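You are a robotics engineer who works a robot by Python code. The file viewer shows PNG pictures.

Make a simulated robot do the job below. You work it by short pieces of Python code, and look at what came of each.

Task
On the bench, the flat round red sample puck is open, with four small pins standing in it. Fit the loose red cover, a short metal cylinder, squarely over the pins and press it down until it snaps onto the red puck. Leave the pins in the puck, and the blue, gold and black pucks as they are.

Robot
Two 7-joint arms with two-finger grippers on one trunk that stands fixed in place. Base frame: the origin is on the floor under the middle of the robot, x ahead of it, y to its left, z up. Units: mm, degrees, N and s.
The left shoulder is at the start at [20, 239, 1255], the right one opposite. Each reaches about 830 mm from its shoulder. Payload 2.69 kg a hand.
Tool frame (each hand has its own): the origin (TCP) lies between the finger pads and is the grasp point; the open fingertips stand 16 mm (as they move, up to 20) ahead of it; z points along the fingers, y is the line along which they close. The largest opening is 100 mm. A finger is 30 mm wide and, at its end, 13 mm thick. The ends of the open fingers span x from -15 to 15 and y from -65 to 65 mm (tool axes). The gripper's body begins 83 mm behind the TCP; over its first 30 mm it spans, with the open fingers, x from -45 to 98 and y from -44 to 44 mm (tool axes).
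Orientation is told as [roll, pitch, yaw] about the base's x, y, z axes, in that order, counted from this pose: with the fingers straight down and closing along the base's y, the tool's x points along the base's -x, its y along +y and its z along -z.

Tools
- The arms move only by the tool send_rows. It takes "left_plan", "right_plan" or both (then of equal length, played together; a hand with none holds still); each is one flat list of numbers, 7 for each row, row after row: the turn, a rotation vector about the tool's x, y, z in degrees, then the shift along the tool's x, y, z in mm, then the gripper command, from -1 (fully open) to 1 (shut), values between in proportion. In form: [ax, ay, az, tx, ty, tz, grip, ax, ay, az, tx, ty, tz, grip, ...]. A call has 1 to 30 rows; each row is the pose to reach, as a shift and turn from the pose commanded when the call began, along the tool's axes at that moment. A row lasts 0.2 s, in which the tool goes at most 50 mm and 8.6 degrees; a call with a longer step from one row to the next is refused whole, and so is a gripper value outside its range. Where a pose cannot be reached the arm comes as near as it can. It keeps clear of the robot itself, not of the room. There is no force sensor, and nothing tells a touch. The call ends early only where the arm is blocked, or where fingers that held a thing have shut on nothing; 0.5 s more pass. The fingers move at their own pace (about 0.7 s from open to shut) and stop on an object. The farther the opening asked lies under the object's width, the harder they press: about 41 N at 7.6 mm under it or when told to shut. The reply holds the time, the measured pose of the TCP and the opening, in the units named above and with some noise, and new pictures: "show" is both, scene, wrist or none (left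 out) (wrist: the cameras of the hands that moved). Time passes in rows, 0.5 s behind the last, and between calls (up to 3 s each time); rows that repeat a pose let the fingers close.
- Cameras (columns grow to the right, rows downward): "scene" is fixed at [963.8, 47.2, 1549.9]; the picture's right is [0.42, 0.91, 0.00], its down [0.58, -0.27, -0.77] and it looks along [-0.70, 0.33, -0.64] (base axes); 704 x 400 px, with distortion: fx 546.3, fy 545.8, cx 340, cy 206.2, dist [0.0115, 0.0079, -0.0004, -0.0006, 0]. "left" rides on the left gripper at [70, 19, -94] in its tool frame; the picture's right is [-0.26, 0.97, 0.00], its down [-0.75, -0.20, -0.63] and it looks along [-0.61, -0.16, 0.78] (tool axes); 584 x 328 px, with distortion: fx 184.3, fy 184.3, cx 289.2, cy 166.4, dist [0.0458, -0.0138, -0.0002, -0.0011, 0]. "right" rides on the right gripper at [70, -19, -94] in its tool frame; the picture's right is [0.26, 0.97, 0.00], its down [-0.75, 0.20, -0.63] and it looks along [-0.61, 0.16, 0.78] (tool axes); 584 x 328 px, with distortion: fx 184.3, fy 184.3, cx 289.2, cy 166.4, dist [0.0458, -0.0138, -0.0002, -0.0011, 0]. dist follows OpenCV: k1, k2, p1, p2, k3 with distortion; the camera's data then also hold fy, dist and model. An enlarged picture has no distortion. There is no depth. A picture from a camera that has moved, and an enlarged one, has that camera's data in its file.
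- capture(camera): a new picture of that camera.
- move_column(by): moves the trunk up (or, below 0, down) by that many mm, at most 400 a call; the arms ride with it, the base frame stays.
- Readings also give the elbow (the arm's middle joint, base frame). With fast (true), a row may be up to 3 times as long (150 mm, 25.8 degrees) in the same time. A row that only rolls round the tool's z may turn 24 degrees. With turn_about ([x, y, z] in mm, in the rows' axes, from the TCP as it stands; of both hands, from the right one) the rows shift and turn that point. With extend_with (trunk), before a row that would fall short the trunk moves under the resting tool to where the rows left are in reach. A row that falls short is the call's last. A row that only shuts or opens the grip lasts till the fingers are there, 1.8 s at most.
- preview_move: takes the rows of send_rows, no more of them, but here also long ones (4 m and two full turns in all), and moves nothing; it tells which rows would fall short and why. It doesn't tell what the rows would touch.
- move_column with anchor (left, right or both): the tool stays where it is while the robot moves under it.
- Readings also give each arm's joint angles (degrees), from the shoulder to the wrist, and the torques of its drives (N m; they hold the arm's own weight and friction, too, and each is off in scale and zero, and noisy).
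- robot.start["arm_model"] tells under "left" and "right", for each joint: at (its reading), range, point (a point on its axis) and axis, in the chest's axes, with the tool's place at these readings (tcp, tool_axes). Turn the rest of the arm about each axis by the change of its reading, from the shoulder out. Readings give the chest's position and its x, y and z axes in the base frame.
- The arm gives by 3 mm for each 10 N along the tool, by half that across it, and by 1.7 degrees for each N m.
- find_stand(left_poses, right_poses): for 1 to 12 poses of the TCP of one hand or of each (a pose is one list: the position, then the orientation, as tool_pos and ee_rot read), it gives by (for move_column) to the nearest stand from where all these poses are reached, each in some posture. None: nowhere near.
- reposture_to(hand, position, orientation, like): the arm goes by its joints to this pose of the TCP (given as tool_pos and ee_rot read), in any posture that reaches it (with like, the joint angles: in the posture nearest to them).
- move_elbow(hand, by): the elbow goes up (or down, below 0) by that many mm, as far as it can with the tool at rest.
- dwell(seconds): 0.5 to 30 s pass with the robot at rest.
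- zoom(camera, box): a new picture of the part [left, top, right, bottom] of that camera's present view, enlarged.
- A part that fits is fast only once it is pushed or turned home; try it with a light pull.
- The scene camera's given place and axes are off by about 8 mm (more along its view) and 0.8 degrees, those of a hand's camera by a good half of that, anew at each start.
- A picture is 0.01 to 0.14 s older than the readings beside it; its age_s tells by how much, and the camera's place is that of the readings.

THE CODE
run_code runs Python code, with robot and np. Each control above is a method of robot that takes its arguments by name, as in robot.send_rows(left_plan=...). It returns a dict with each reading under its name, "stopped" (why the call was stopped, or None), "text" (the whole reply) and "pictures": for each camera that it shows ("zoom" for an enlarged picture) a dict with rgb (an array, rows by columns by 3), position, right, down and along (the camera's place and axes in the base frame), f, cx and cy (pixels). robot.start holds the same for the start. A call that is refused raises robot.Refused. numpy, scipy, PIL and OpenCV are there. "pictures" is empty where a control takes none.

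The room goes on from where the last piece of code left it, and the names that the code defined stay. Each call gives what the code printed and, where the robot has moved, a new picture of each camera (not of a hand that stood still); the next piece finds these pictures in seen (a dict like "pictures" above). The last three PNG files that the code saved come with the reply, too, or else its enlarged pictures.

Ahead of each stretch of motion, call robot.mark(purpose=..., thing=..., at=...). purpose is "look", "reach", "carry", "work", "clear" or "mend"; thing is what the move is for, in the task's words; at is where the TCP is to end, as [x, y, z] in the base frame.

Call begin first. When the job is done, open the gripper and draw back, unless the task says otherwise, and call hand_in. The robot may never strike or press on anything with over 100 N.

Request:
begin()

```text
The code runs in /workdir/runs/start0.
time_s: 0.0
left_tool_pos: [336.6, 494.4, 1136.3]
left_ee_rot: [-0.2, -0.1, 0.0]
left_gripper_width: 100.0
left_joint angles: [164.3, 19.2, -36.0, 111.2, -6.8, -44.4, -35.0]
left_joint torques: [8.85, -8.69, 0.44, -5.04, -0.01, 0.03, 0.14]
left_elbow: [124.9, 359.5, 1538.6]
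right_tool_pos: [426.8, 62.4, 1217.7]
right_ee_rot: [0.1, 0.0, 0.0]
right_gripper_width: 100.0
right_joint angles: [123.4, 1.0, 78.2, 78.7, 123.9, 86.9, -106.6]
right_joint torques: [13.76, 4.23, 5.05, -3.61, 0.01, 0.01, 0.05]
right_elbow: [296.7, -213.0, 1424.9]
trunk travel left (down, up): [-482.0, 208.0]
chest position: [21.3, -0.3, 1254.9]
chest axes: [[0.9999, -0.0003, -0.0173], [0.0003, 1.0, -0.0001], [0.0173, 0.0001, 0.9999]]
at 0 s; pictures: scene, right, left
```

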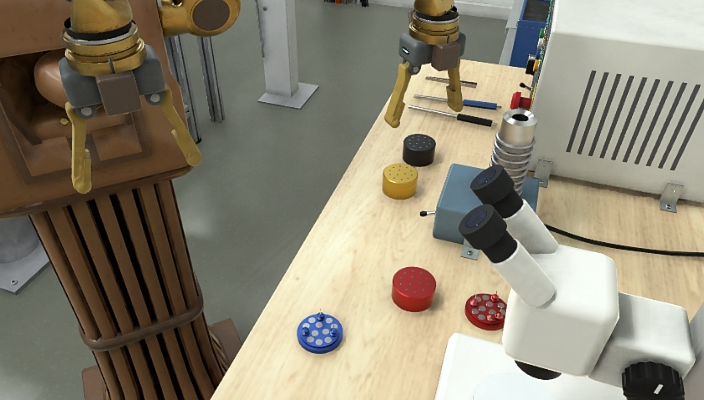

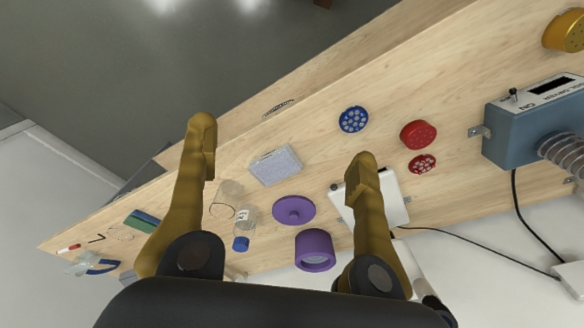

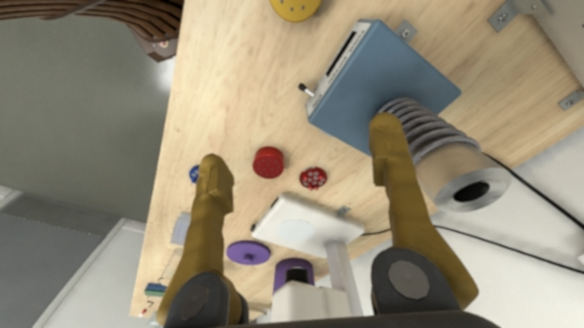

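```python
import json
from PIL import Image
st=robot.start
print(st.keys())
for k,p in st['pictures'].items():
    print(k,{a:(b if a!='rgb' else b.shape) for a,b in p.items()})
print(st['arm_model'])
z=robot.zoom(camera='scene',box=[380,250,520,350])
print(z['text'])
print({a:(b if a!='rgb' else b.shape) for a,b in z['pictures']['zoom'].items()})
z2=robot.zoom(camera='right',box=[380,105,470,190])
z3=robot.zoom(camera='left',box=[240,130,340,205])
```

```text
dict_keys(['stopped', 'text', 'time_s', 'left_tool_pos', 'left_ee_rot', 'left_gripper_width', 'left_joint angles', 'left_joint torques', 'left_elbow', 'right_tool_pos', 'right_ee_rot', 'right_gripper_width', 'right_joint angles', 'right_joint torques', 'right_elbow', 'trunk travel left (down, up)', 'chest position', 'chest axes', 'pictures', 'arm_model'])
scene {'position': array([ 963.8,   47.2, 1549.9]), 'right': array([0.424 , 0.9057, 0.    ]), 'down': array([ 0.5784, -0.2707, -0.7695]), 'along': array([-0.697 ,  0.3262, -0.6386]), 'f': 546.3, 'cx': 340.0, 'cy': 206.2, 'fy': 545.8, 'dist': array([ 0.0115,  0.0079, -0.0004, -0.0006,  0.    ]), 'model': 'radial', 'age_s': 0.041, 'rgb': (400, 704, 3)}
right {'position': array([ 354.7,   44.4, 1312.7]), 'right': array([-0.2574,  0.9663, -0.0031]), 'down': array([0.7511, 0.2021, 0.6285]), 'along': array([ 0.6079,  0.1595, -0.7778]), 'f': 184.3, 'cx': 289.2, 'cy': 166.4, 'fy': 184.3, 'dist': array([ 0.0458, -0.0138, -0.0002, -0.0011,  0.    ]), 'model': 'radial', 'age_s': 0.033, 'rgb': (328, 584, 3)}
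left {'position': array([ 265.6,  511.7, 1230.8]), 'right': array([ 0.2582,  0.9661, -0.0046]), 'down': array([ 0.751 , -0.1977,  0.6301]), 'along': array([ 0.6078, -0.1661, -0.7765]), 'f': 184.3, 'cx': 289.2, 'cy': 166.4, 'fy': 184.3, 'dist': array([ 0.0458, -0.0138, -0.0002, -0.0011,  0.    ]), 'model': 'radial', 'age_s': 0.033, 'rgb': (328, 584, 3)}
{'left': {'at': [164.26, 19.18, -35.95, 111.19, -6.75, -44.36, -35.02], 'range': [[-66.0, 170.0], [-23.0, 147.0], [-147.0, 147.0], [2.0, 144.0], [-164.0, 164.0], [-115.0, 115.0], [-172.0, 172.0]], 'point': [[-1.7, 169.7, 0.4], [-1.7, 238.7, 0.4], [21.6, 270.5, 88.8], [97.5, 361.0, 283.3], [168.9, 413.9, 238.0], [289.8, 494.6, 97.1], [291.7, 494.3, 42.2]], 'axis': [[0.0, -1.0, -0.0001], [-0.9671, 0.0, 0.2546], [-0.2404, -0.3284, -0.9134], [-0.6354, 0.7646, -0.1077], [-0.5973, -0.3983, 0.6961], [0.5735, -0.8189, 0.0235], [-0.0349, 0.0042, 0.9994]], 'slides': [False, False, False, False, False, False, False], 'tcp': [296.9, 493.7, -107.7], 'tool_axes': [[-0.9994, -0.0001, -0.0349], [0.0, 1.0, -0.0042], [0.0349, -0.0042, -0.9994]]}, 'right': {'at': [123.37, 0.97, 78.25, 78.74, 123.91, 86.93, -106.63], 'range': [[-66.0, 170.0], [-23.0, 147.0], [-147.0, 147.0], [2.0, 144.0], [-164.0, 164.0], [-115.0, 115.0], [-172.0, 172.0]], 'point': [[-1.7, -169.9, 0.4], [-1.7, -238.9, 0.4], [78.2, -240.5, 55.0], [268.2, -215.4, 177.6], [318.8, -130.5, 190.6], [377.0, 63.2, 181.4], [378.8, 63.1, 126.4]], 'axis': [[0.0, -1.0, -0.0001], [0.5644, 0.0001, -0.8255], [0.8254, -0.017, 0.5643], [-0.5497, 0.2036, 0.8102], [0.2873, 0.9567, -0.0455], [-0.9576, 0.286, -0.0331], [0.034, -0.0018, -0.9994]], 'slides': [False, False, False, False, False, False, False], 'tcp': [383.9, 62.8, -23.5], 'tool_axes': [[-0.9994, -0.0002, -0.034], [-0.0002, 1.0, -0.0018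], [0.034, -0.0018, -0.9994]]}}
3.97 times; it has an f, cx and cy of its own
{'position': array([ 963.8,   47.2, 1549.9]), 'right': array([0.424 , 0.9057, 0.    ]), 'down': array([ 0.5784, -0.2707, -0.7695]), 'along': array([-0.697 ,  0.3262, -0.6386]), 'f': 2168.2, 'cx': -84.4, 'cy': -174.2, 'age_s': 0.041, 'rgb': (397, 704, 3)}
at 0 s; pictures: 002_zoom.png, 003_zoom.png, 004_zoom.png
```

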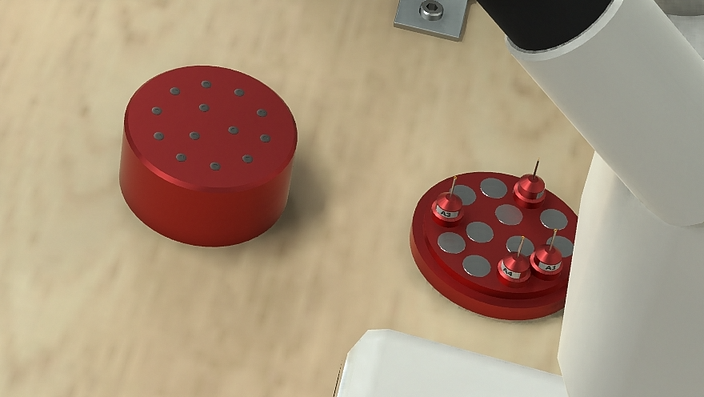

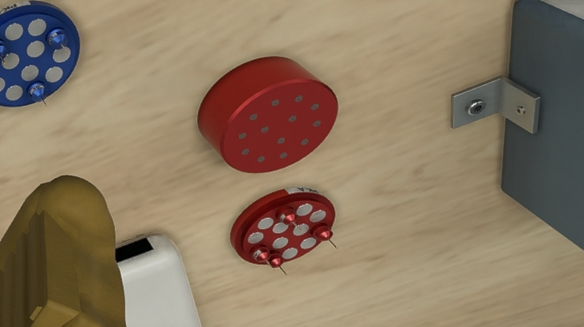

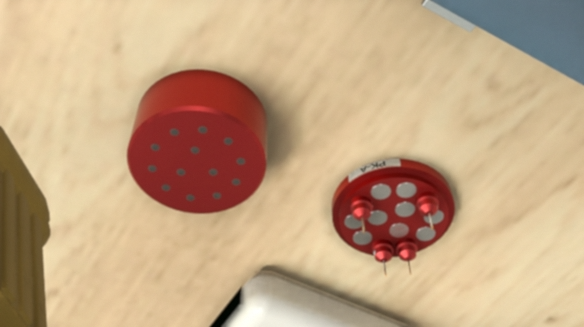

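```python
import cv2
Z={}
def zz(name,cam,cx,cy,k=6):
    W,H=(704,400) if cam=='scene' else (584,328)
    w,h=W/k,H/k
    r=robot.zoom(camera=cam,box=[cx-w/2,cy-h/2,cx+w/2,cy+h/2])
    p=r['pictures']['zoom']; Z[name]=p
    print(name,r['text'],p['f'],p['cx'],p['cy'],p['rgb'].shape)
    return p
def sv(name,img,k=1):
    if k!=1: img=cv2.resize(img,None,fx=k,fy=k,interpolation=cv2.INTER_CUBIC)
    Image.fromarray(img).save(name+'.png')
zz('s_c','scene',414,289); zz('s_p','scene',485,310)
zz('r_c','right',418,135); zz('r_p','right',422,164)
zz('l_c','left',269,162); zz('l_p','left',313,178)
sv('a',np.vstack([Z['s_c']['rgb'],Z['s_p']['rgb']]),1.5)
sv('b',np.vstack([Z['r_c']['rgb'],Z['r_p']['rgb']]),2)
sv('c',np.vstack([Z['l_c']['rgb'],Z['l_p']['rgb']]),2)
```

```text
s_c 5.96 times; it has an f, cx and cy of its own 3253.7 -88.8 -295.1 (397, 704, 3)
s_p 5.96 times; it has an f, cx and cy of its own 3253.7 -511.0 -420.3 (397, 704, 3)
r_c 6.06 times; it has an f, cx and cy of its own 1116.4 -471.7 351.3 (327, 584, 3)
r_p 6.05 times; it has an f, cx and cy of its own 1114.7 -494.6 178.1 (327, 584, 3)
l_c 6.01 times; it has an f, cx and cy of its own 1108.0 412.0 189.9 (327, 584, 3)
l_p 6.00 times; it has an f, cx and cy of its own 1106.3 150.1 94.2 (327, 584, 3)
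at 0 s; pictures: a.png, b.png, c.png
```

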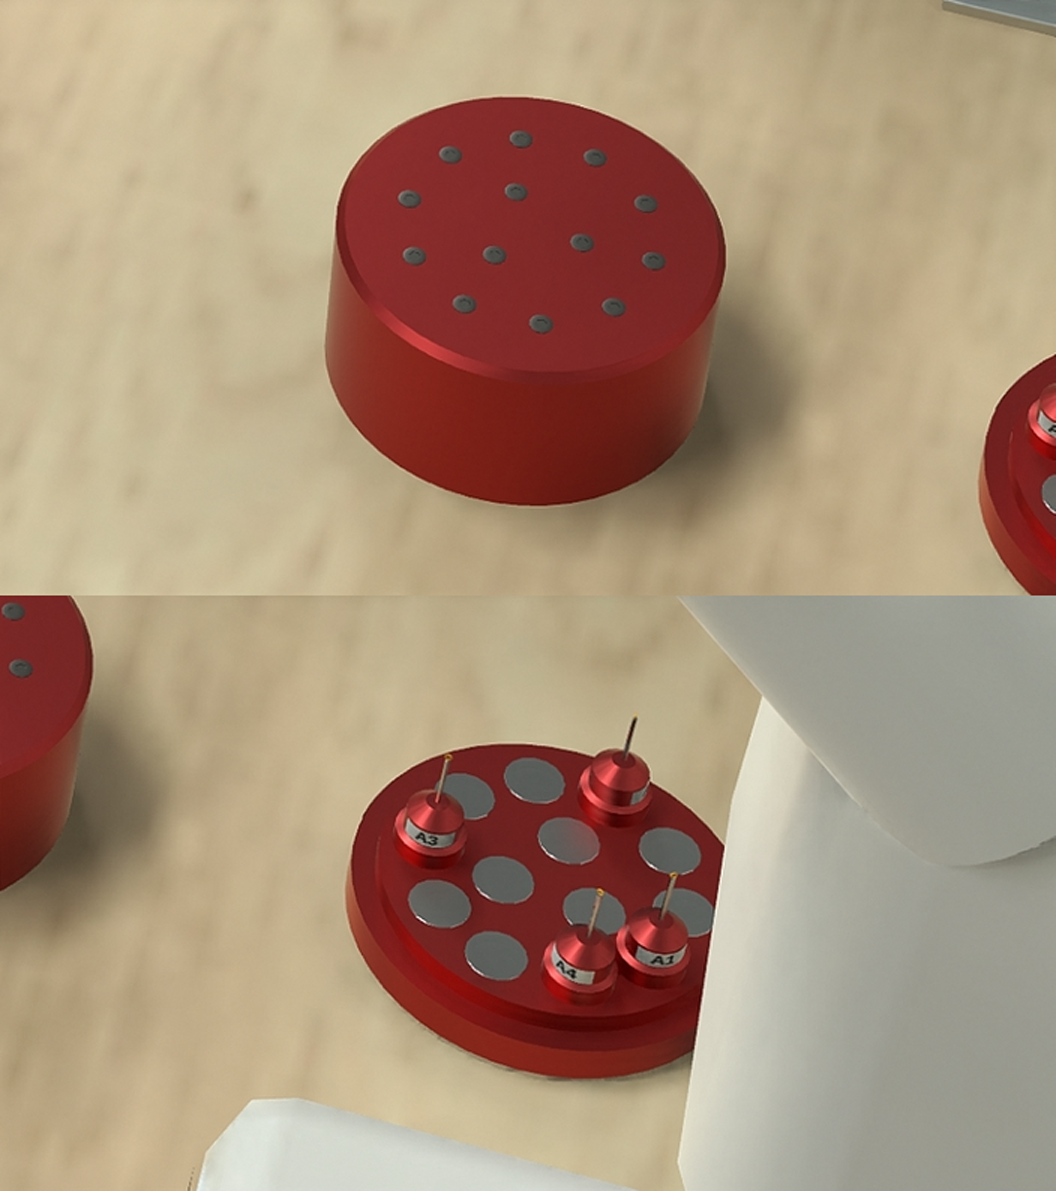

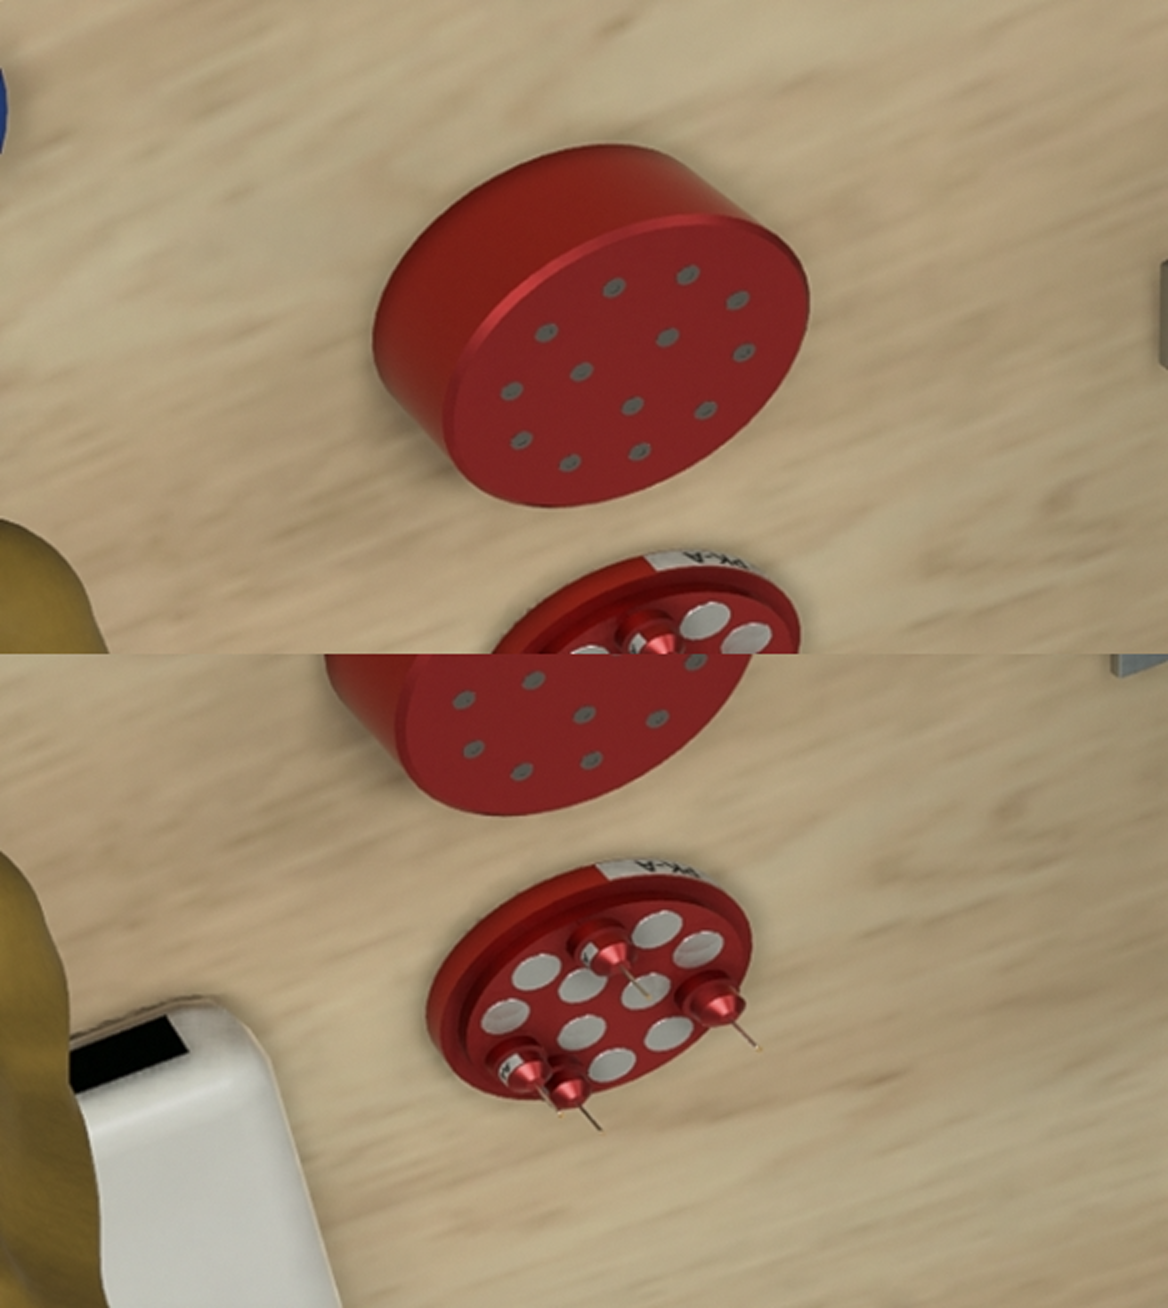

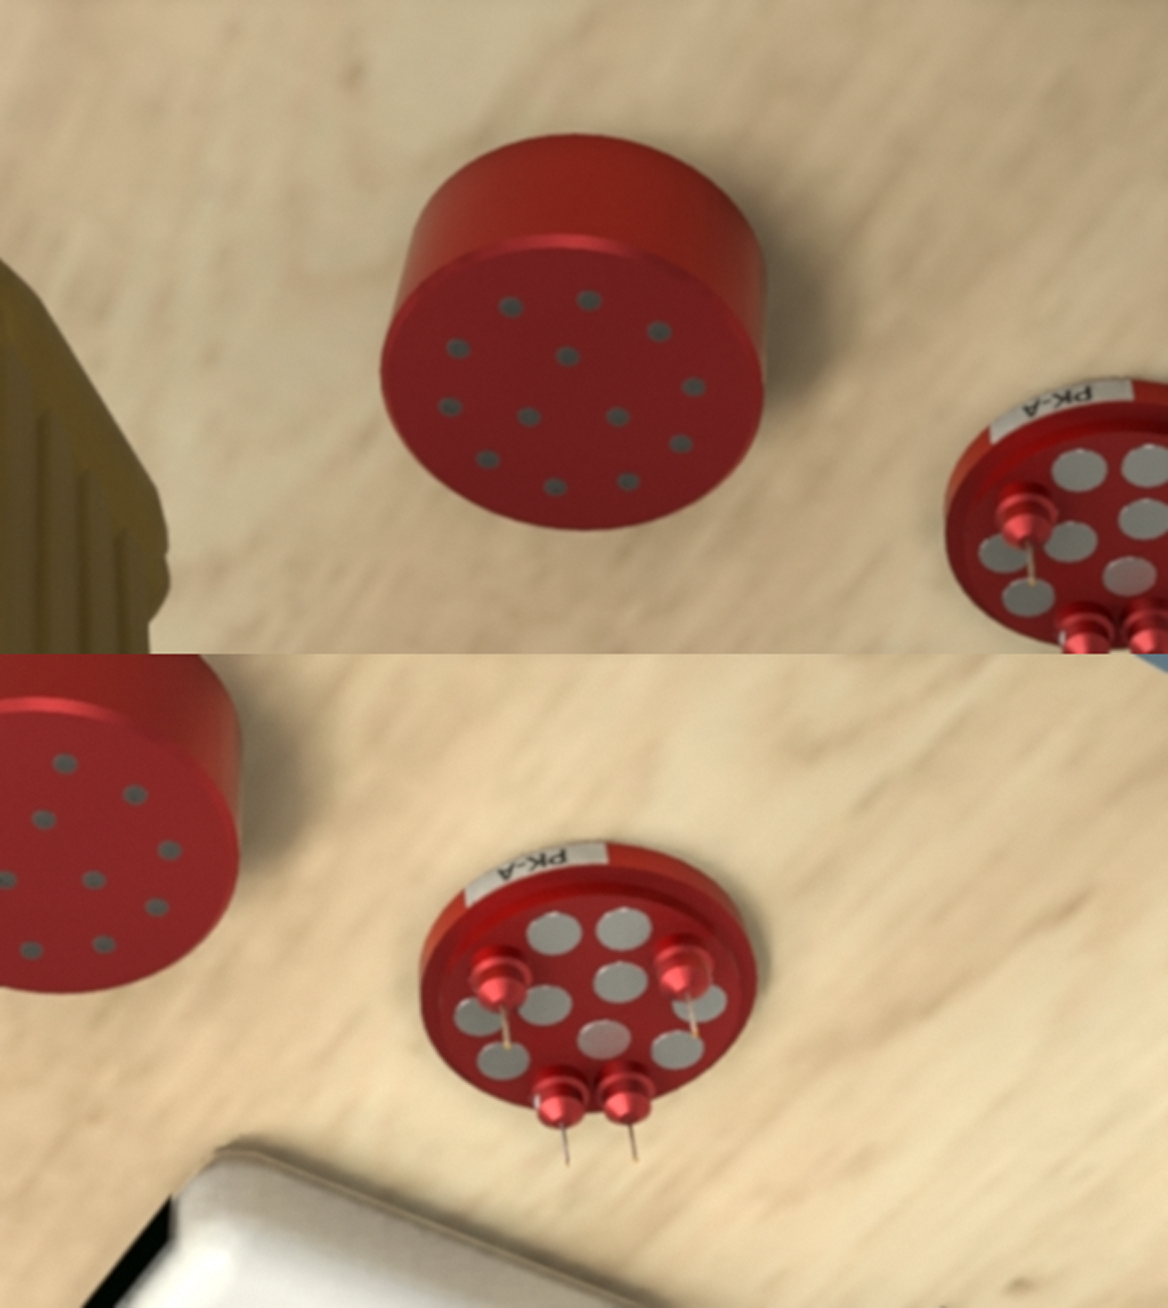

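```python
from scipy.spatial.transform import Rotation as Rot
from scipy.optimize import least_squares
from scipy import ndimage as ndi
def ray(p,u,v):
    d=p['along']+p['right']*(u-p['cx'])/p['f']+p['down']*(v-p['cy'])/p.get('fy',p['f'])
    if 'dist' in p:
        K=np.array([[p['f'],0,p['cx']],[0,p['fy'],p['cy']],[0,0,1]])
        x,y=cv2.undistortPoints(np.array([[[u,v]]],float),K,np.array(p['dist']))[0,0]
        d=p['along']+p['right']*x+p['down']*y
    return np.array(p['position'],float),d/np.linalg.norm(d)
def tri(rs):
    A=np.zeros((3,3));b=np.zeros(3)
    for o,d in rs:
        M=np.eye(3)-np.outer(d,d);A+=M;b+=M@o
    X=np.linalg.solve(A,b)
    return X,[round(float(np.linalg.norm(np.cross(X-o,d))),1) for o,d in rs]
def onz(p,u,v,z):
    o,d=ray(p,u,v);return o+d*(z-o[2])/d[2]
def blobs(p,amin=15,amax=3000):
    im=p['rgb'].astype(float)
    red=(im[...,0]-im[...,1])/(im[...,0]+im[...,1]+1)
    m=red>0.28
    fill=ndi.binary_fill_holes(m)
    lab,n=ndi.label(fill&~m)
    out=[]
    for i in range(1,n+1):
        a=(lab==i)
        if amin<=a.sum()<=amax:
            d=ndi.binary_dilation(a,iterations=2)
            w=np.clip(0.5-red,0,0.45)*d
            cy,cx=ndi.center_of_mass(w)
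            out.append((cx,cy,a.sum()))
    return np.array(out)
np.set_printoptions(precision=2,suppress=True,linewidth=150)
B={k:blobs(Z[k]) for k in Z}
for k in B: print(k);print(B[k])
```

```text
s_c
[[346.85  92.2  134.  ]
 [299.87 102.65 132.  ]
 [396.29 104.55 131.  ]
 [343.54 127.44 139.  ]
 [272.59 132.07 137.  ]
 [430.17 135.29 133.  ]
 [387.62 161.25 141.  ]
 [329.19 169.41 140.  ]
 [275.71 170.06 138.  ]
 [435.3  173.37 140.  ]
 [309.18 202.13 142.  ]
 [408.77 204.22 146.  ]
 [360.29 215.35 146.  ]]
s_p
[[   8.31    9.99  136.  ]
 [  13.41   48.03  140.  ]
 [ 355.76  122.95  987.  ]
 [ 284.83  160.52  314.  ]
 [ 377.48  163.42  997.  ]
 [ 334.93  189.16 1038.  ]
 [ 292.65  205.28 1055.  ]
 [ 395.89  209.78  990.  ]
 [ 330.35  239.73 1092.  ]
 [ 379.84  249.03  294.  ]
 [ 439.12  241.16  287.  ]]
r_c
[[343.49 137.09  79.  ]
 [306.57 143.44  75.  ]
 [368.36 149.76  75.  ]
 [272.82 165.95  74.  ]
 [333.36 168.3   72.  ]
 [371.52 175.81  71.  ]
 [290.41 185.52  73.  ]
 [255.48 195.16  70.  ]
 [315.82 202.52  68.  ]
 [352.45 204.69  68.  ]
 [260.35 219.75  68.  ]
 [319.45 225.44  66.  ]
 [284.6  231.1   64.  ]
 [351.91 310.03 367.  ]]
r_p
[[266.44  12.77  70.  ]
 [231.6   22.53  67.  ]
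 [291.77  29.87  69.  ]
 [328.29  31.98  70.  ]
 [236.36  47.15  63.  ]
 [295.33  52.81  66.  ]
 [260.6   58.47  64.  ]
 [327.85 137.41 367.  ]
 [348.84 147.09 349.  ]
 [290.98 162.62 393.  ]
 [267.74 158.63 348.  ]
 [321.93 167.92 357.  ]
 [252.28 180.71 327.  ]
 [290.44 188.89 324.  ]
 [333.87 189.34 331.  ]
 [305.34 205.07 313.  ]
 [255.7  206.55 123.  ]]
l_c
[[294.08 149.74  82.  ]
 [255.08 152.98  82.  ]
 [329.18 165.37  78.  ]
 [228.64 173.73  78.  ]
 [283.41 177.73  77.  ]
 [346.47 193.03  75.  ]
 [224.65 202.95  75.  ]
 [264.07 207.96  74.  ]
 [308.47 207.96  73.  ]
 [340.01 221.42  74.  ]
 [539.32 234.73 487.  ]
 [243.44 229.22  69.  ]
 [313.69 240.3   65.  ]
 [277.17 243.03  66.  ]
 [535.09 270.57 429.  ]
 [508.14 288.12 821.  ]
 [563.76 287.22 405.  ]]
l_p
[[ 32.05  54.36  84.  ]
 [ 67.12  69.97  82.  ]
 [ 21.52  82.35  78.  ]
 [ 84.36  97.69  77.  ]
 [ 46.51 112.52  71.  ]
 [ 78.01 126.1   71.  ]
 [311.29 137.08 490.  ]
 [276.69 139.38 488.  ]
 [ 51.56 144.72  68.  ]
 [ 15.24 147.72  68.  ]
 [309.62 163.69 466.  ]
 [272.36 175.17 433.  ]
 [343.75 187.49 808.  ]
 [245.52 192.78 824.  ]
 [301.06 191.85 408.  ]]
at 0 s; pictures: none, as the robot has not moved
```

```python
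cd={'s_c':B['s_c'][:,:2],'r_c':B['r_c'][:13,:2],'l_c':B['l_c'][B['l_c'][:,2]<100][:,:2]}
C,e=tri([ray(Z[k],*cd[k].mean(0)) for k in cd]);print(C,e)
for k in cd:
    P=np.array([onz(Z[k],u,v,C[2]) for u,v in cd[k]])
    c=P.mean(0);r=np.linalg.norm(P-c,axis=1);a=np.degrees(np.arctan2(*(P-c)[:,[1,0]].T))
    o=np.argsort(a+1000*(r<15))
    print(k,c);print(r[o]);print(a[o])
# pin tips
tips={'A3':{'s_p':(448/1.5,(757-595.5)/1.5),'r_p':(647/2,(995-654)/2),'l_p':(507/2,(1046-654)/2)},
'A2':{'s_p':(635/1.5,(719-595.5)/1.5),'r_p':(759/2,(1049-654)/2),'l_p':(696/2,(1036-654)/2)},
'A4':{'s_p':(600/1.5,(891-595.5)/1.5),'r_p':(560/2,(1114-654)/2),'l_p':(568/2,(1165-654)/2)},
'A1':{'s_p':(673/1.5,(875-595.5)/1.5),'r_p':(602/2,(1132-654)/2),'l_p':(636/2,(1161-654)/2)}}
for n,t in tips.items(): print(n,tri([ray(Z[k],*t[k]) for k in t]))
# inner discs
ds=[{'s_p':(377.48,163.42),'r_p':(321.93,167.92),'l_p':(309.62,163.69)},{'s_p':(334.93,189.16),'r_p':(291,165),'l_p':(272.36,175.17)},{'s_p':(395.89,209.78),'r_p':(290.44,188.89),'l_p':(301.5,192)}]
Q=[]
for t in ds:
    X,e=tri([ray(Z[k],*t[k]) for k in t]);print(X,e);Q.append(X)
print(np.mean(Q,0))
sv('a',st['pictures']['scene']['rgb'],2);sv('b',st['pictures']['right']['rgb'],2.5);sv('c',st['pictures']['left']['rgb'],2.5)
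```

```text
[494.22 398.91 925.73] [5.7, 2.9, 3.5]
s_c [494.47 392.66 925.73]
[21.38 21.44 21.4  21.3  21.3  21.4  21.44 21.38 21.3  21.32  8.94  8.99  8.93]
[-170.33 -134.56  -98.76  -62.66  -26.4     9.66   45.45   81.27  117.36  153.57  -74.74   45.48  165.56]
r_c [494.47 402.8  925.73]
[21.53 21.54 21.53 21.5  21.47 21.5  21.53 21.53 21.49 21.46  9.01  9.02  8.98]
[-170.99 -135.1   -99.16  -63.14  -27.03    9.     44.98   80.81  116.86  152.97  -75.07   44.96  164.9 ]
l_c [496.48 401.75 925.73]
[22.05 22.02 22.05 22.1  22.03 22.06 21.99 22.05 22.06 22.05  9.24  9.23  9.24]
[-170.87 -134.83  -98.79  -62.79  -26.92    9.13   45.22   81.23  117.18  153.06  -74.67   45.14  165.07]
A3 (array([557.96, 468.11, 927.39]), [6.1, 1.7, 4.8])
A2 (array([564.15, 502.68, 927.47]), [6.8, 1.8, 5.3])
A4 (array([592.44, 473.14, 927.97]), [6.1, 1.4, 5.1])
A1 (array([594.64, 486.28, 927.92]), [6.3, 1.4, 5.2])
[567.74 490.12 905.59] [6.4, 1.8, 4.9]
[570.08 474.87 905.72] [6.3, 1.9, 4.7]
[582.17 484.52 905.86] [6.1, 1.7, 4.7]
[573.33 483.17 905.73]
at 0 s; pictures: a.png, b.png, c.png
```

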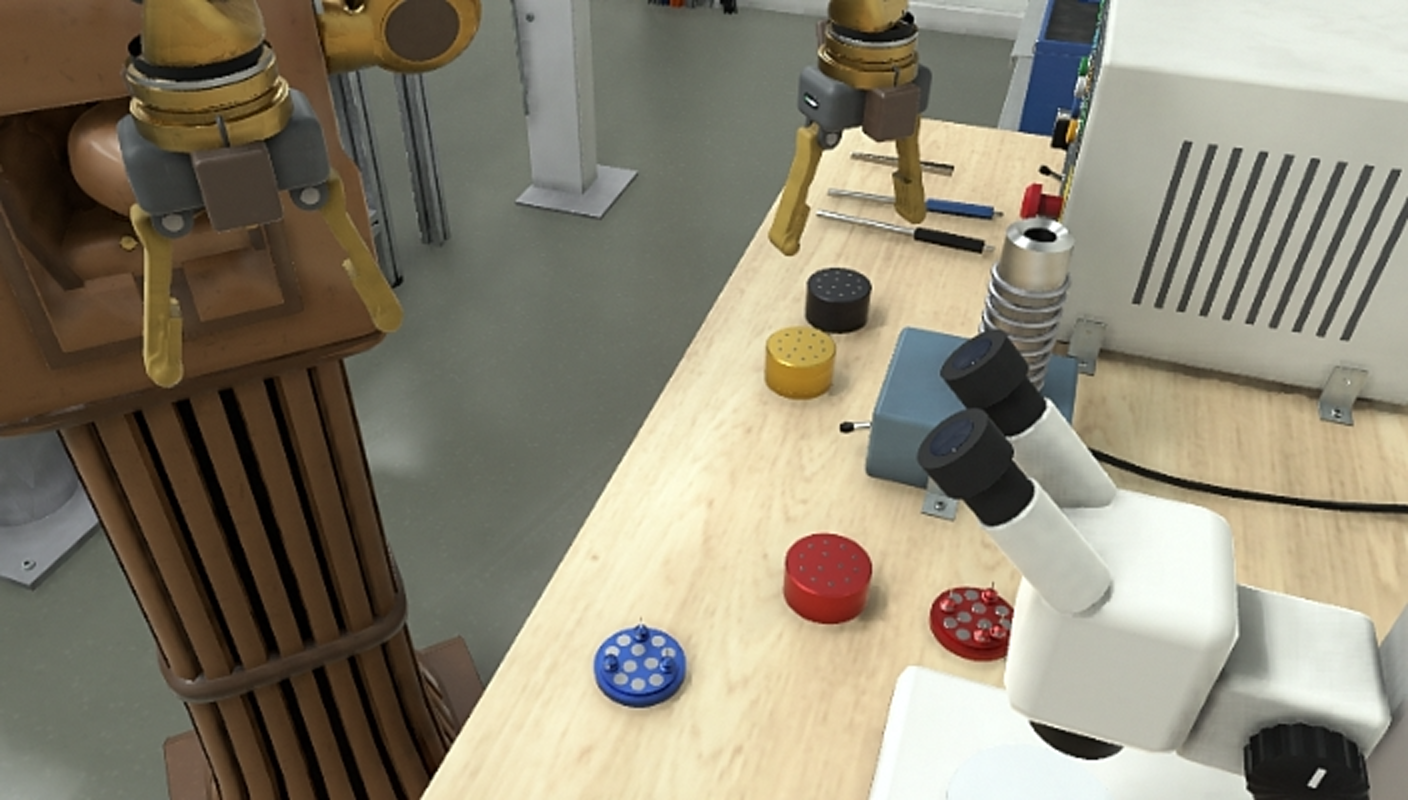

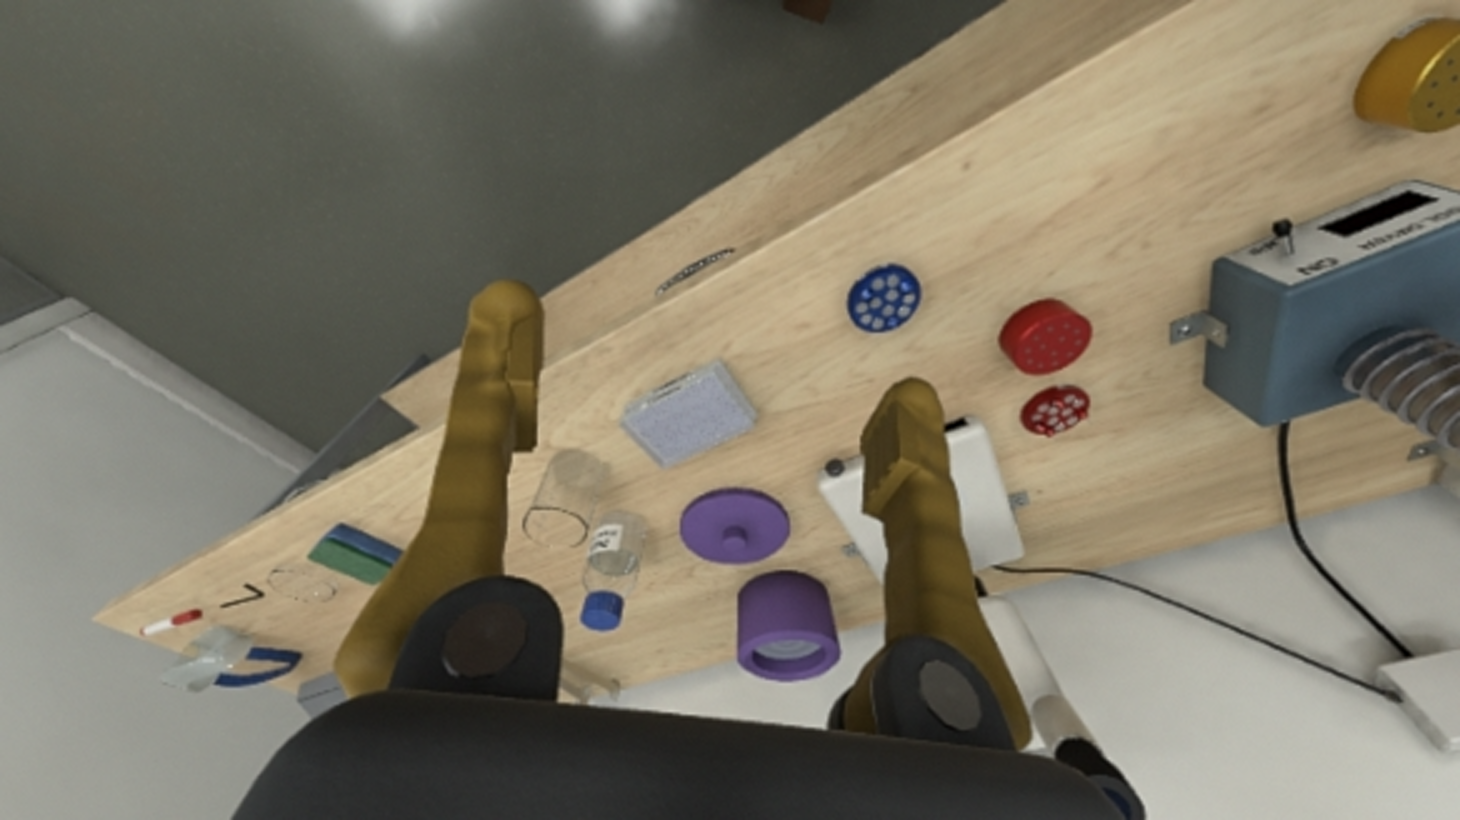

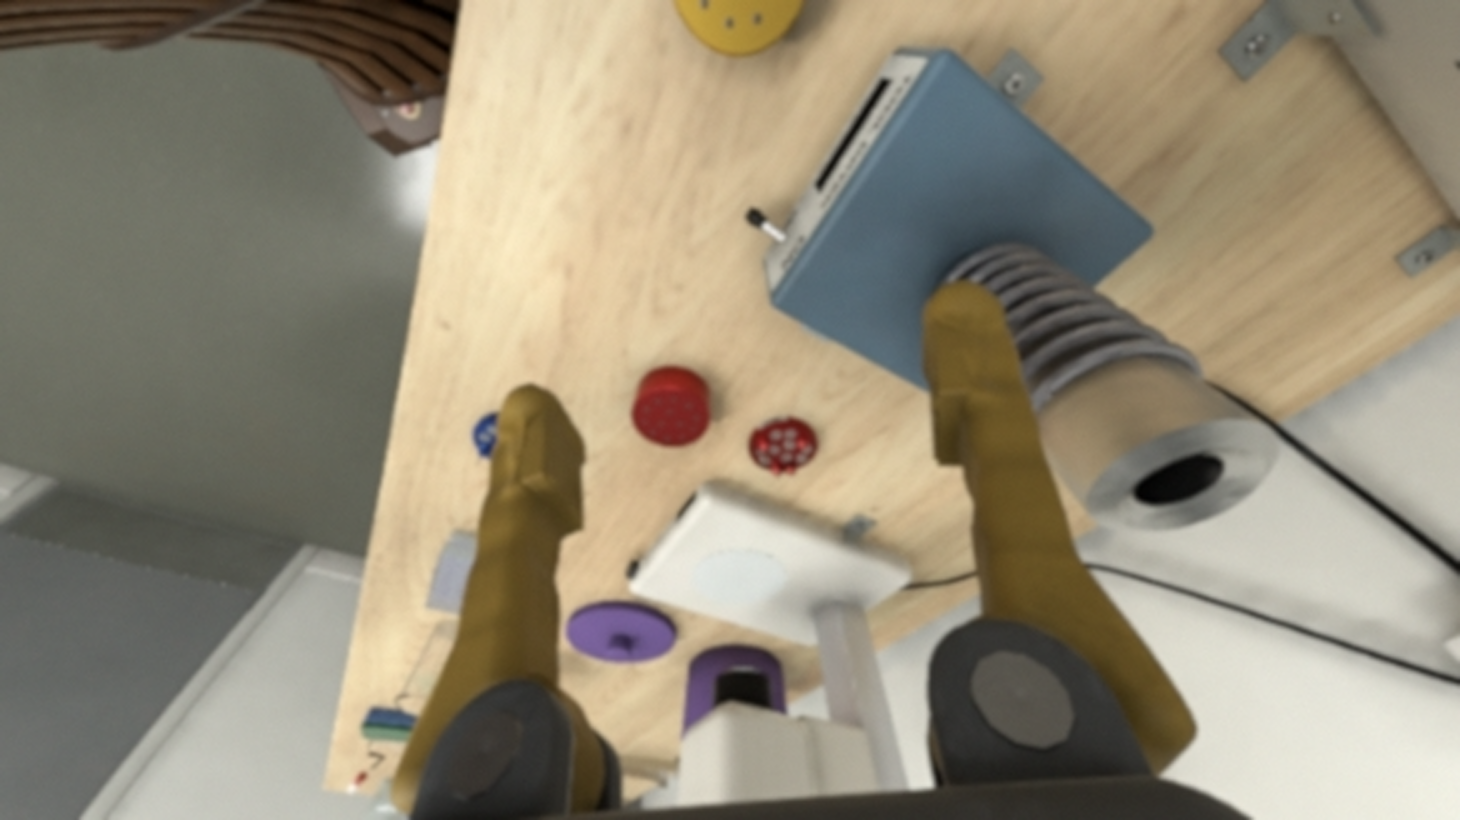

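```python
S,Rr,L=[st['pictures'][k] for k in ('scene','right','left')]
print('nozzle',tri([ray(S,1040/2,235/2),ray(L,1178/2.5,480/2.5)]))
print('base corner',tri([ray(S,912/2,670/2),ray(L,708/2.5,487/2.5),ray(Rr,978/2.5,425/2.5)]))
print('dryer corner',tri([ray(S,872/2,420/2),ray(L,775/2.5,300/2.5),ray(Rr,1287/2.5,292/2.5)]))
print('eyepiece near',tri([ray(S,949/2,437/2),ray(Rr,1133/2.5,803/2.5)]))
print('eyepiece far',tri([ray(S,972/2,357/2),ray(Rr,1133/2.5,803/2.5)]))
for n,(u,v) in {'b1':(708,487),'b2':(635,583),'b3':(908,575),'stage':(738,575),'col':(840,610)}.items(): print(n,onz(L,u/2.5,v/2.5,925))
print('stage s',onz(S,1030/2,795/2,925))
for z in (1150,1200,1250,1300): print(z,onz(S,949/2,437/2,z),onz(S,972/2,357/2,z))
for yaw in (-60,-30,0,30,60,90):
    print(yaw,robot.find_stand(left_poses=[[495,401,915,0,0,yaw],[574,486,920,0,0,yaw],[574,486,965,0,0,yaw]])['text'])
a=zz('r_m','right',425,290,3)
b=zz('l_m','left',310,280,3)
```

```text
nozzle (array([ 411.2 ,  619.23, 1119.17]), [7.2, 7.2])
base corner (array([600.96, 402.39, 914.21]), [3.4, 3.0, 3.2])
dryer corner (array([393.99, 503.45, 959.41]), [10.7, 6.2, 5.4])
eyepiece near (array([ 642.03,  352.6 , 1217.38]), [26.3, 26.3])
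eyepiece far (array([ 632.93,  362.18, 1233.  ]), [5.9, 5.9])
b1 [587.45 409.11 925.  ]
b2 [727.49 277.6  925.  ]
b3 [790.71 593.44 925.  ]
stage [742.67 401.14 925.  ]
col [851.39 508.56 925.  ]
stage s [716.58 405.93 925.  ]
1150 [ 610.45  378.25 1150.  ] [ 554.92  435.28 1150.  ]
1200 [ 654.63  336.86 1200.  ] [ 606.04  386.75 1200.  ]
1250 [ 698.81  295.47 1250.  ] [ 657.17  338.23 1250.  ]
1300 [ 742.99  254.08 1300.  ] [ 708.29  289.71 1300.  ]
-60 by: None
-30 by: None
0 by: None
30 by: None
60 by: None
90 by: None
Traceback (most recent call last):
  File "code5", line 13, in <module>
    a=zz('r_m','right',425,290,3)
  File "code2", line 7, in zz
    r=robot.zoom(camera=cam,box=[cx-w/2,cy-h/2,cx+w/2,cy+h/2])
Refused: 344.6666666666667 is not a number from 0 to 328
at 0 s; pictures: scene
```

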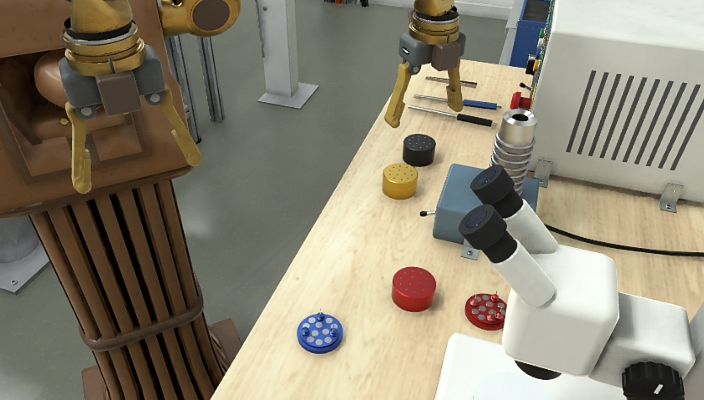

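```python
AM=st['arm_model']['left']
pts=np.array(AM['point']);axs=np.array(AM['axis']);q0=np.array(AM['at']);rng=np.array(AM['range'])
axs=axs/np.linalg.norm(axs,axis=1)[:,None]
def fk(q,cp=None,ca=None,full=False):
    cp=np.array(st['chest position']) if cp is None else np.array(cp)
    ca=np.array(st['chest axes']).T if ca is None else np.array(ca).T
    R=np.eye(3);t=np.zeros(3);J=[];A=[]
    for i in range(7):
        J.append(ca@(R@pts[i]+t)+cp);A.append(ca@R@axs[i])
        Ri=Rot.from_rotvec(axs[i]*np.radians(q[i]-q0[i])).as_matrix()
        t=t+R@(pts[i]-Ri@pts[i]);R=R@Ri
    p=ca@(R@np.array(AM['tcp'])+t)+cp;Rt=ca@R@np.array(AM['tool_axes']).T
    return (p,Rt,np.array(J),np.array(A)) if full else (p,Rt)
print(fk(q0,full=True))
for e in (2,10,20,30,40,50,60):
    q=q0.copy();q[3]=e;J=fk(q,full=True)[2];print(e,np.linalg.norm(J[5]-J[1]))
for P in ([495,401,915],[574,486,920],[574,486,965]):
    print(P,[robot.find_stand(left_poses=[P+[0,pt,24]])['text'] for pt in (0,-10,-20,-30)])
```

```text
(array([ 316.46,  493.3 , 1142.03]), array([[-1.  ,  0.  ,  0.02],
       [ 0.  ,  1.  , -0.  ],
       [-0.02, -0.  , -1.  ]]), array([[  19.66,  169.4 , 1255.31],
       [  19.68,  238.4 , 1255.31],
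       [  44.52,  270.2 , 1343.29],
       [ 123.8 ,  360.7 , 1536.45],
       [ 194.42,  413.57, 1489.91],
       [ 312.9 ,  494.22, 1346.93],
       [ 313.85,  493.92, 1292.  ]]), array([[-0.  , -1.  ,  0.  ],
       [-0.96,  0.  ,  0.27],
       [-0.26, -0.33, -0.91],
       [-0.64,  0.76, -0.1 ],
       [-0.59, -0.4 ,  0.71],
       [ 0.57, -0.82,  0.01],
       [-0.02,  0.  ,  1.  ]]))
2 621.0812721624543
10 622.9459768624597
20 621.015929613971
30 614.3670211961579
40 603.0501449746358
50 587.1519191117484
60 566.7940658178916
[495, 401, 915] ['by: -100.0', 'by: 0.0', 'by: 0.0', 'by: 0.0']
[574, 486, 920] ['by: None', 'by: -100.0', 'by: -100.0', 'by: -100.0']
[574, 486, 965] ['by: None', 'by: -100.0', 'by: -100.0', 'by: -100.0']
at 0 s; pictures: scene
```

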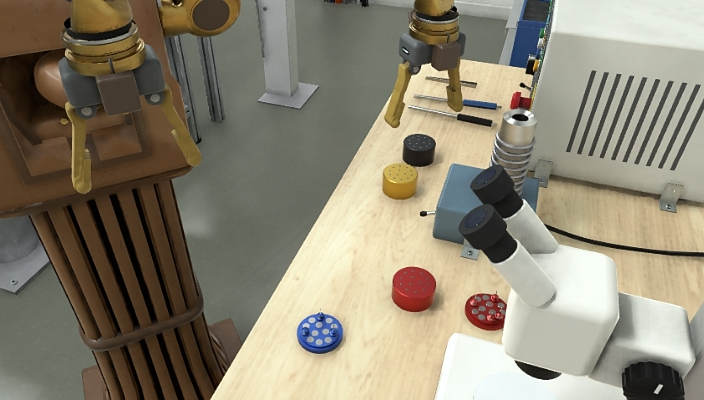

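```python
a=zz('r_m','right',425,273,3)
b=zz('l_m','left',310,273,3)
c=zz('s_m','scene',530,260,2)
```

```text
r_m 3.06 times; it has an f, cx and cy of its own 563.9 -112.3 -153.7 (327, 584, 3)
l_m 3.05 times; it has an f, cx and cy of its own 561.2 230.2 -153.5 (327, 584, 3)
Traceback (most recent call last):
  File "code7", line 4, in <module>
    c=zz('s_m','scene',530,260,2)
  File "code2", line 7, in zz
    r=robot.zoom(camera=cam,box=[cx-w/2,cy-h/2,cx+w/2,cy+h/2])
Refused: 706.0 is not a number from 0 to 704
at 0 s; pictures: 031_zoom.png, 032_zoom.png
```

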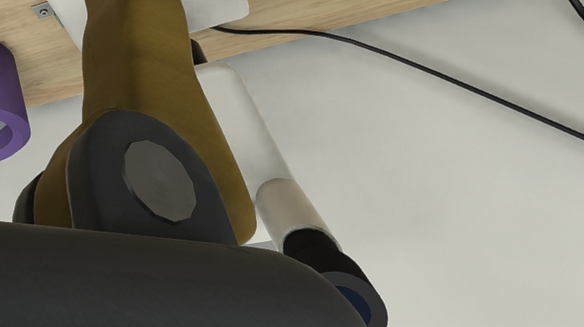

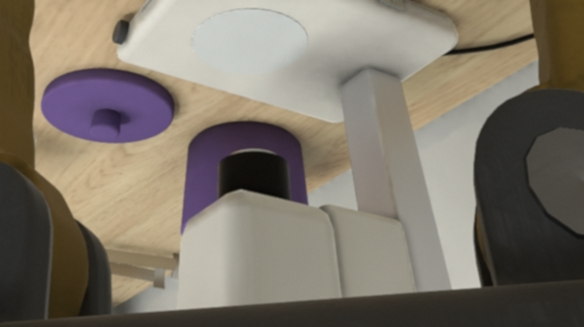

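```python
a=zz('s_gr','scene',130,140,3)
b=zz('s_gl','scene',425,85,4)
c=zz('r_f1','right',205,150,3)
d=zz('r_f2','right',362,185,3)
e=zz('l_f1','left',213,190,3)
f=zz('l_f2','left',388,150,3)
sv('a',np.vstack([a['rgb'],b['rgb']]),1.6)
sv('b',np.vstack([np.hstack([c['rgb'],d['rgb']]),np.hstack([e['rgb'],f['rgb']])]),1.3)
g=zz('s_m','scene',520,260,2);sv('c',g['rgb'],1.5)
```

```text
s_gr 2.97 times; it has an f, cx and cy of its own 1624.8 973.3 394.9 (397, 704, 3)
s_gl 3.97 times; it has an f, cx and cy of its own 2168.2 14.9 679.0 (397, 704, 3)
r_f1 3.01 times; it has an f, cx and cy of its own 554.4 536.3 212.2 (327, 584, 3)
r_f2 3.01 times; it has an f, cx and cy of its own 554.8 79.1 108.3 (327, 584, 3)
l_f1 3.01 times; it has an f, cx and cy of its own 554.8 513.2 93.3 (327, 584, 3)
l_f2 3.01 times; it has an f, cx and cy of its own 554.4 3.3 212.2 (327, 584, 3)
s_m 1.98 times; it has an f, cx and cy of its own 1083.2 -3.2 91.7 (397, 704, 3)
at 0 s; pictures: a.png, b.png, c.png
```

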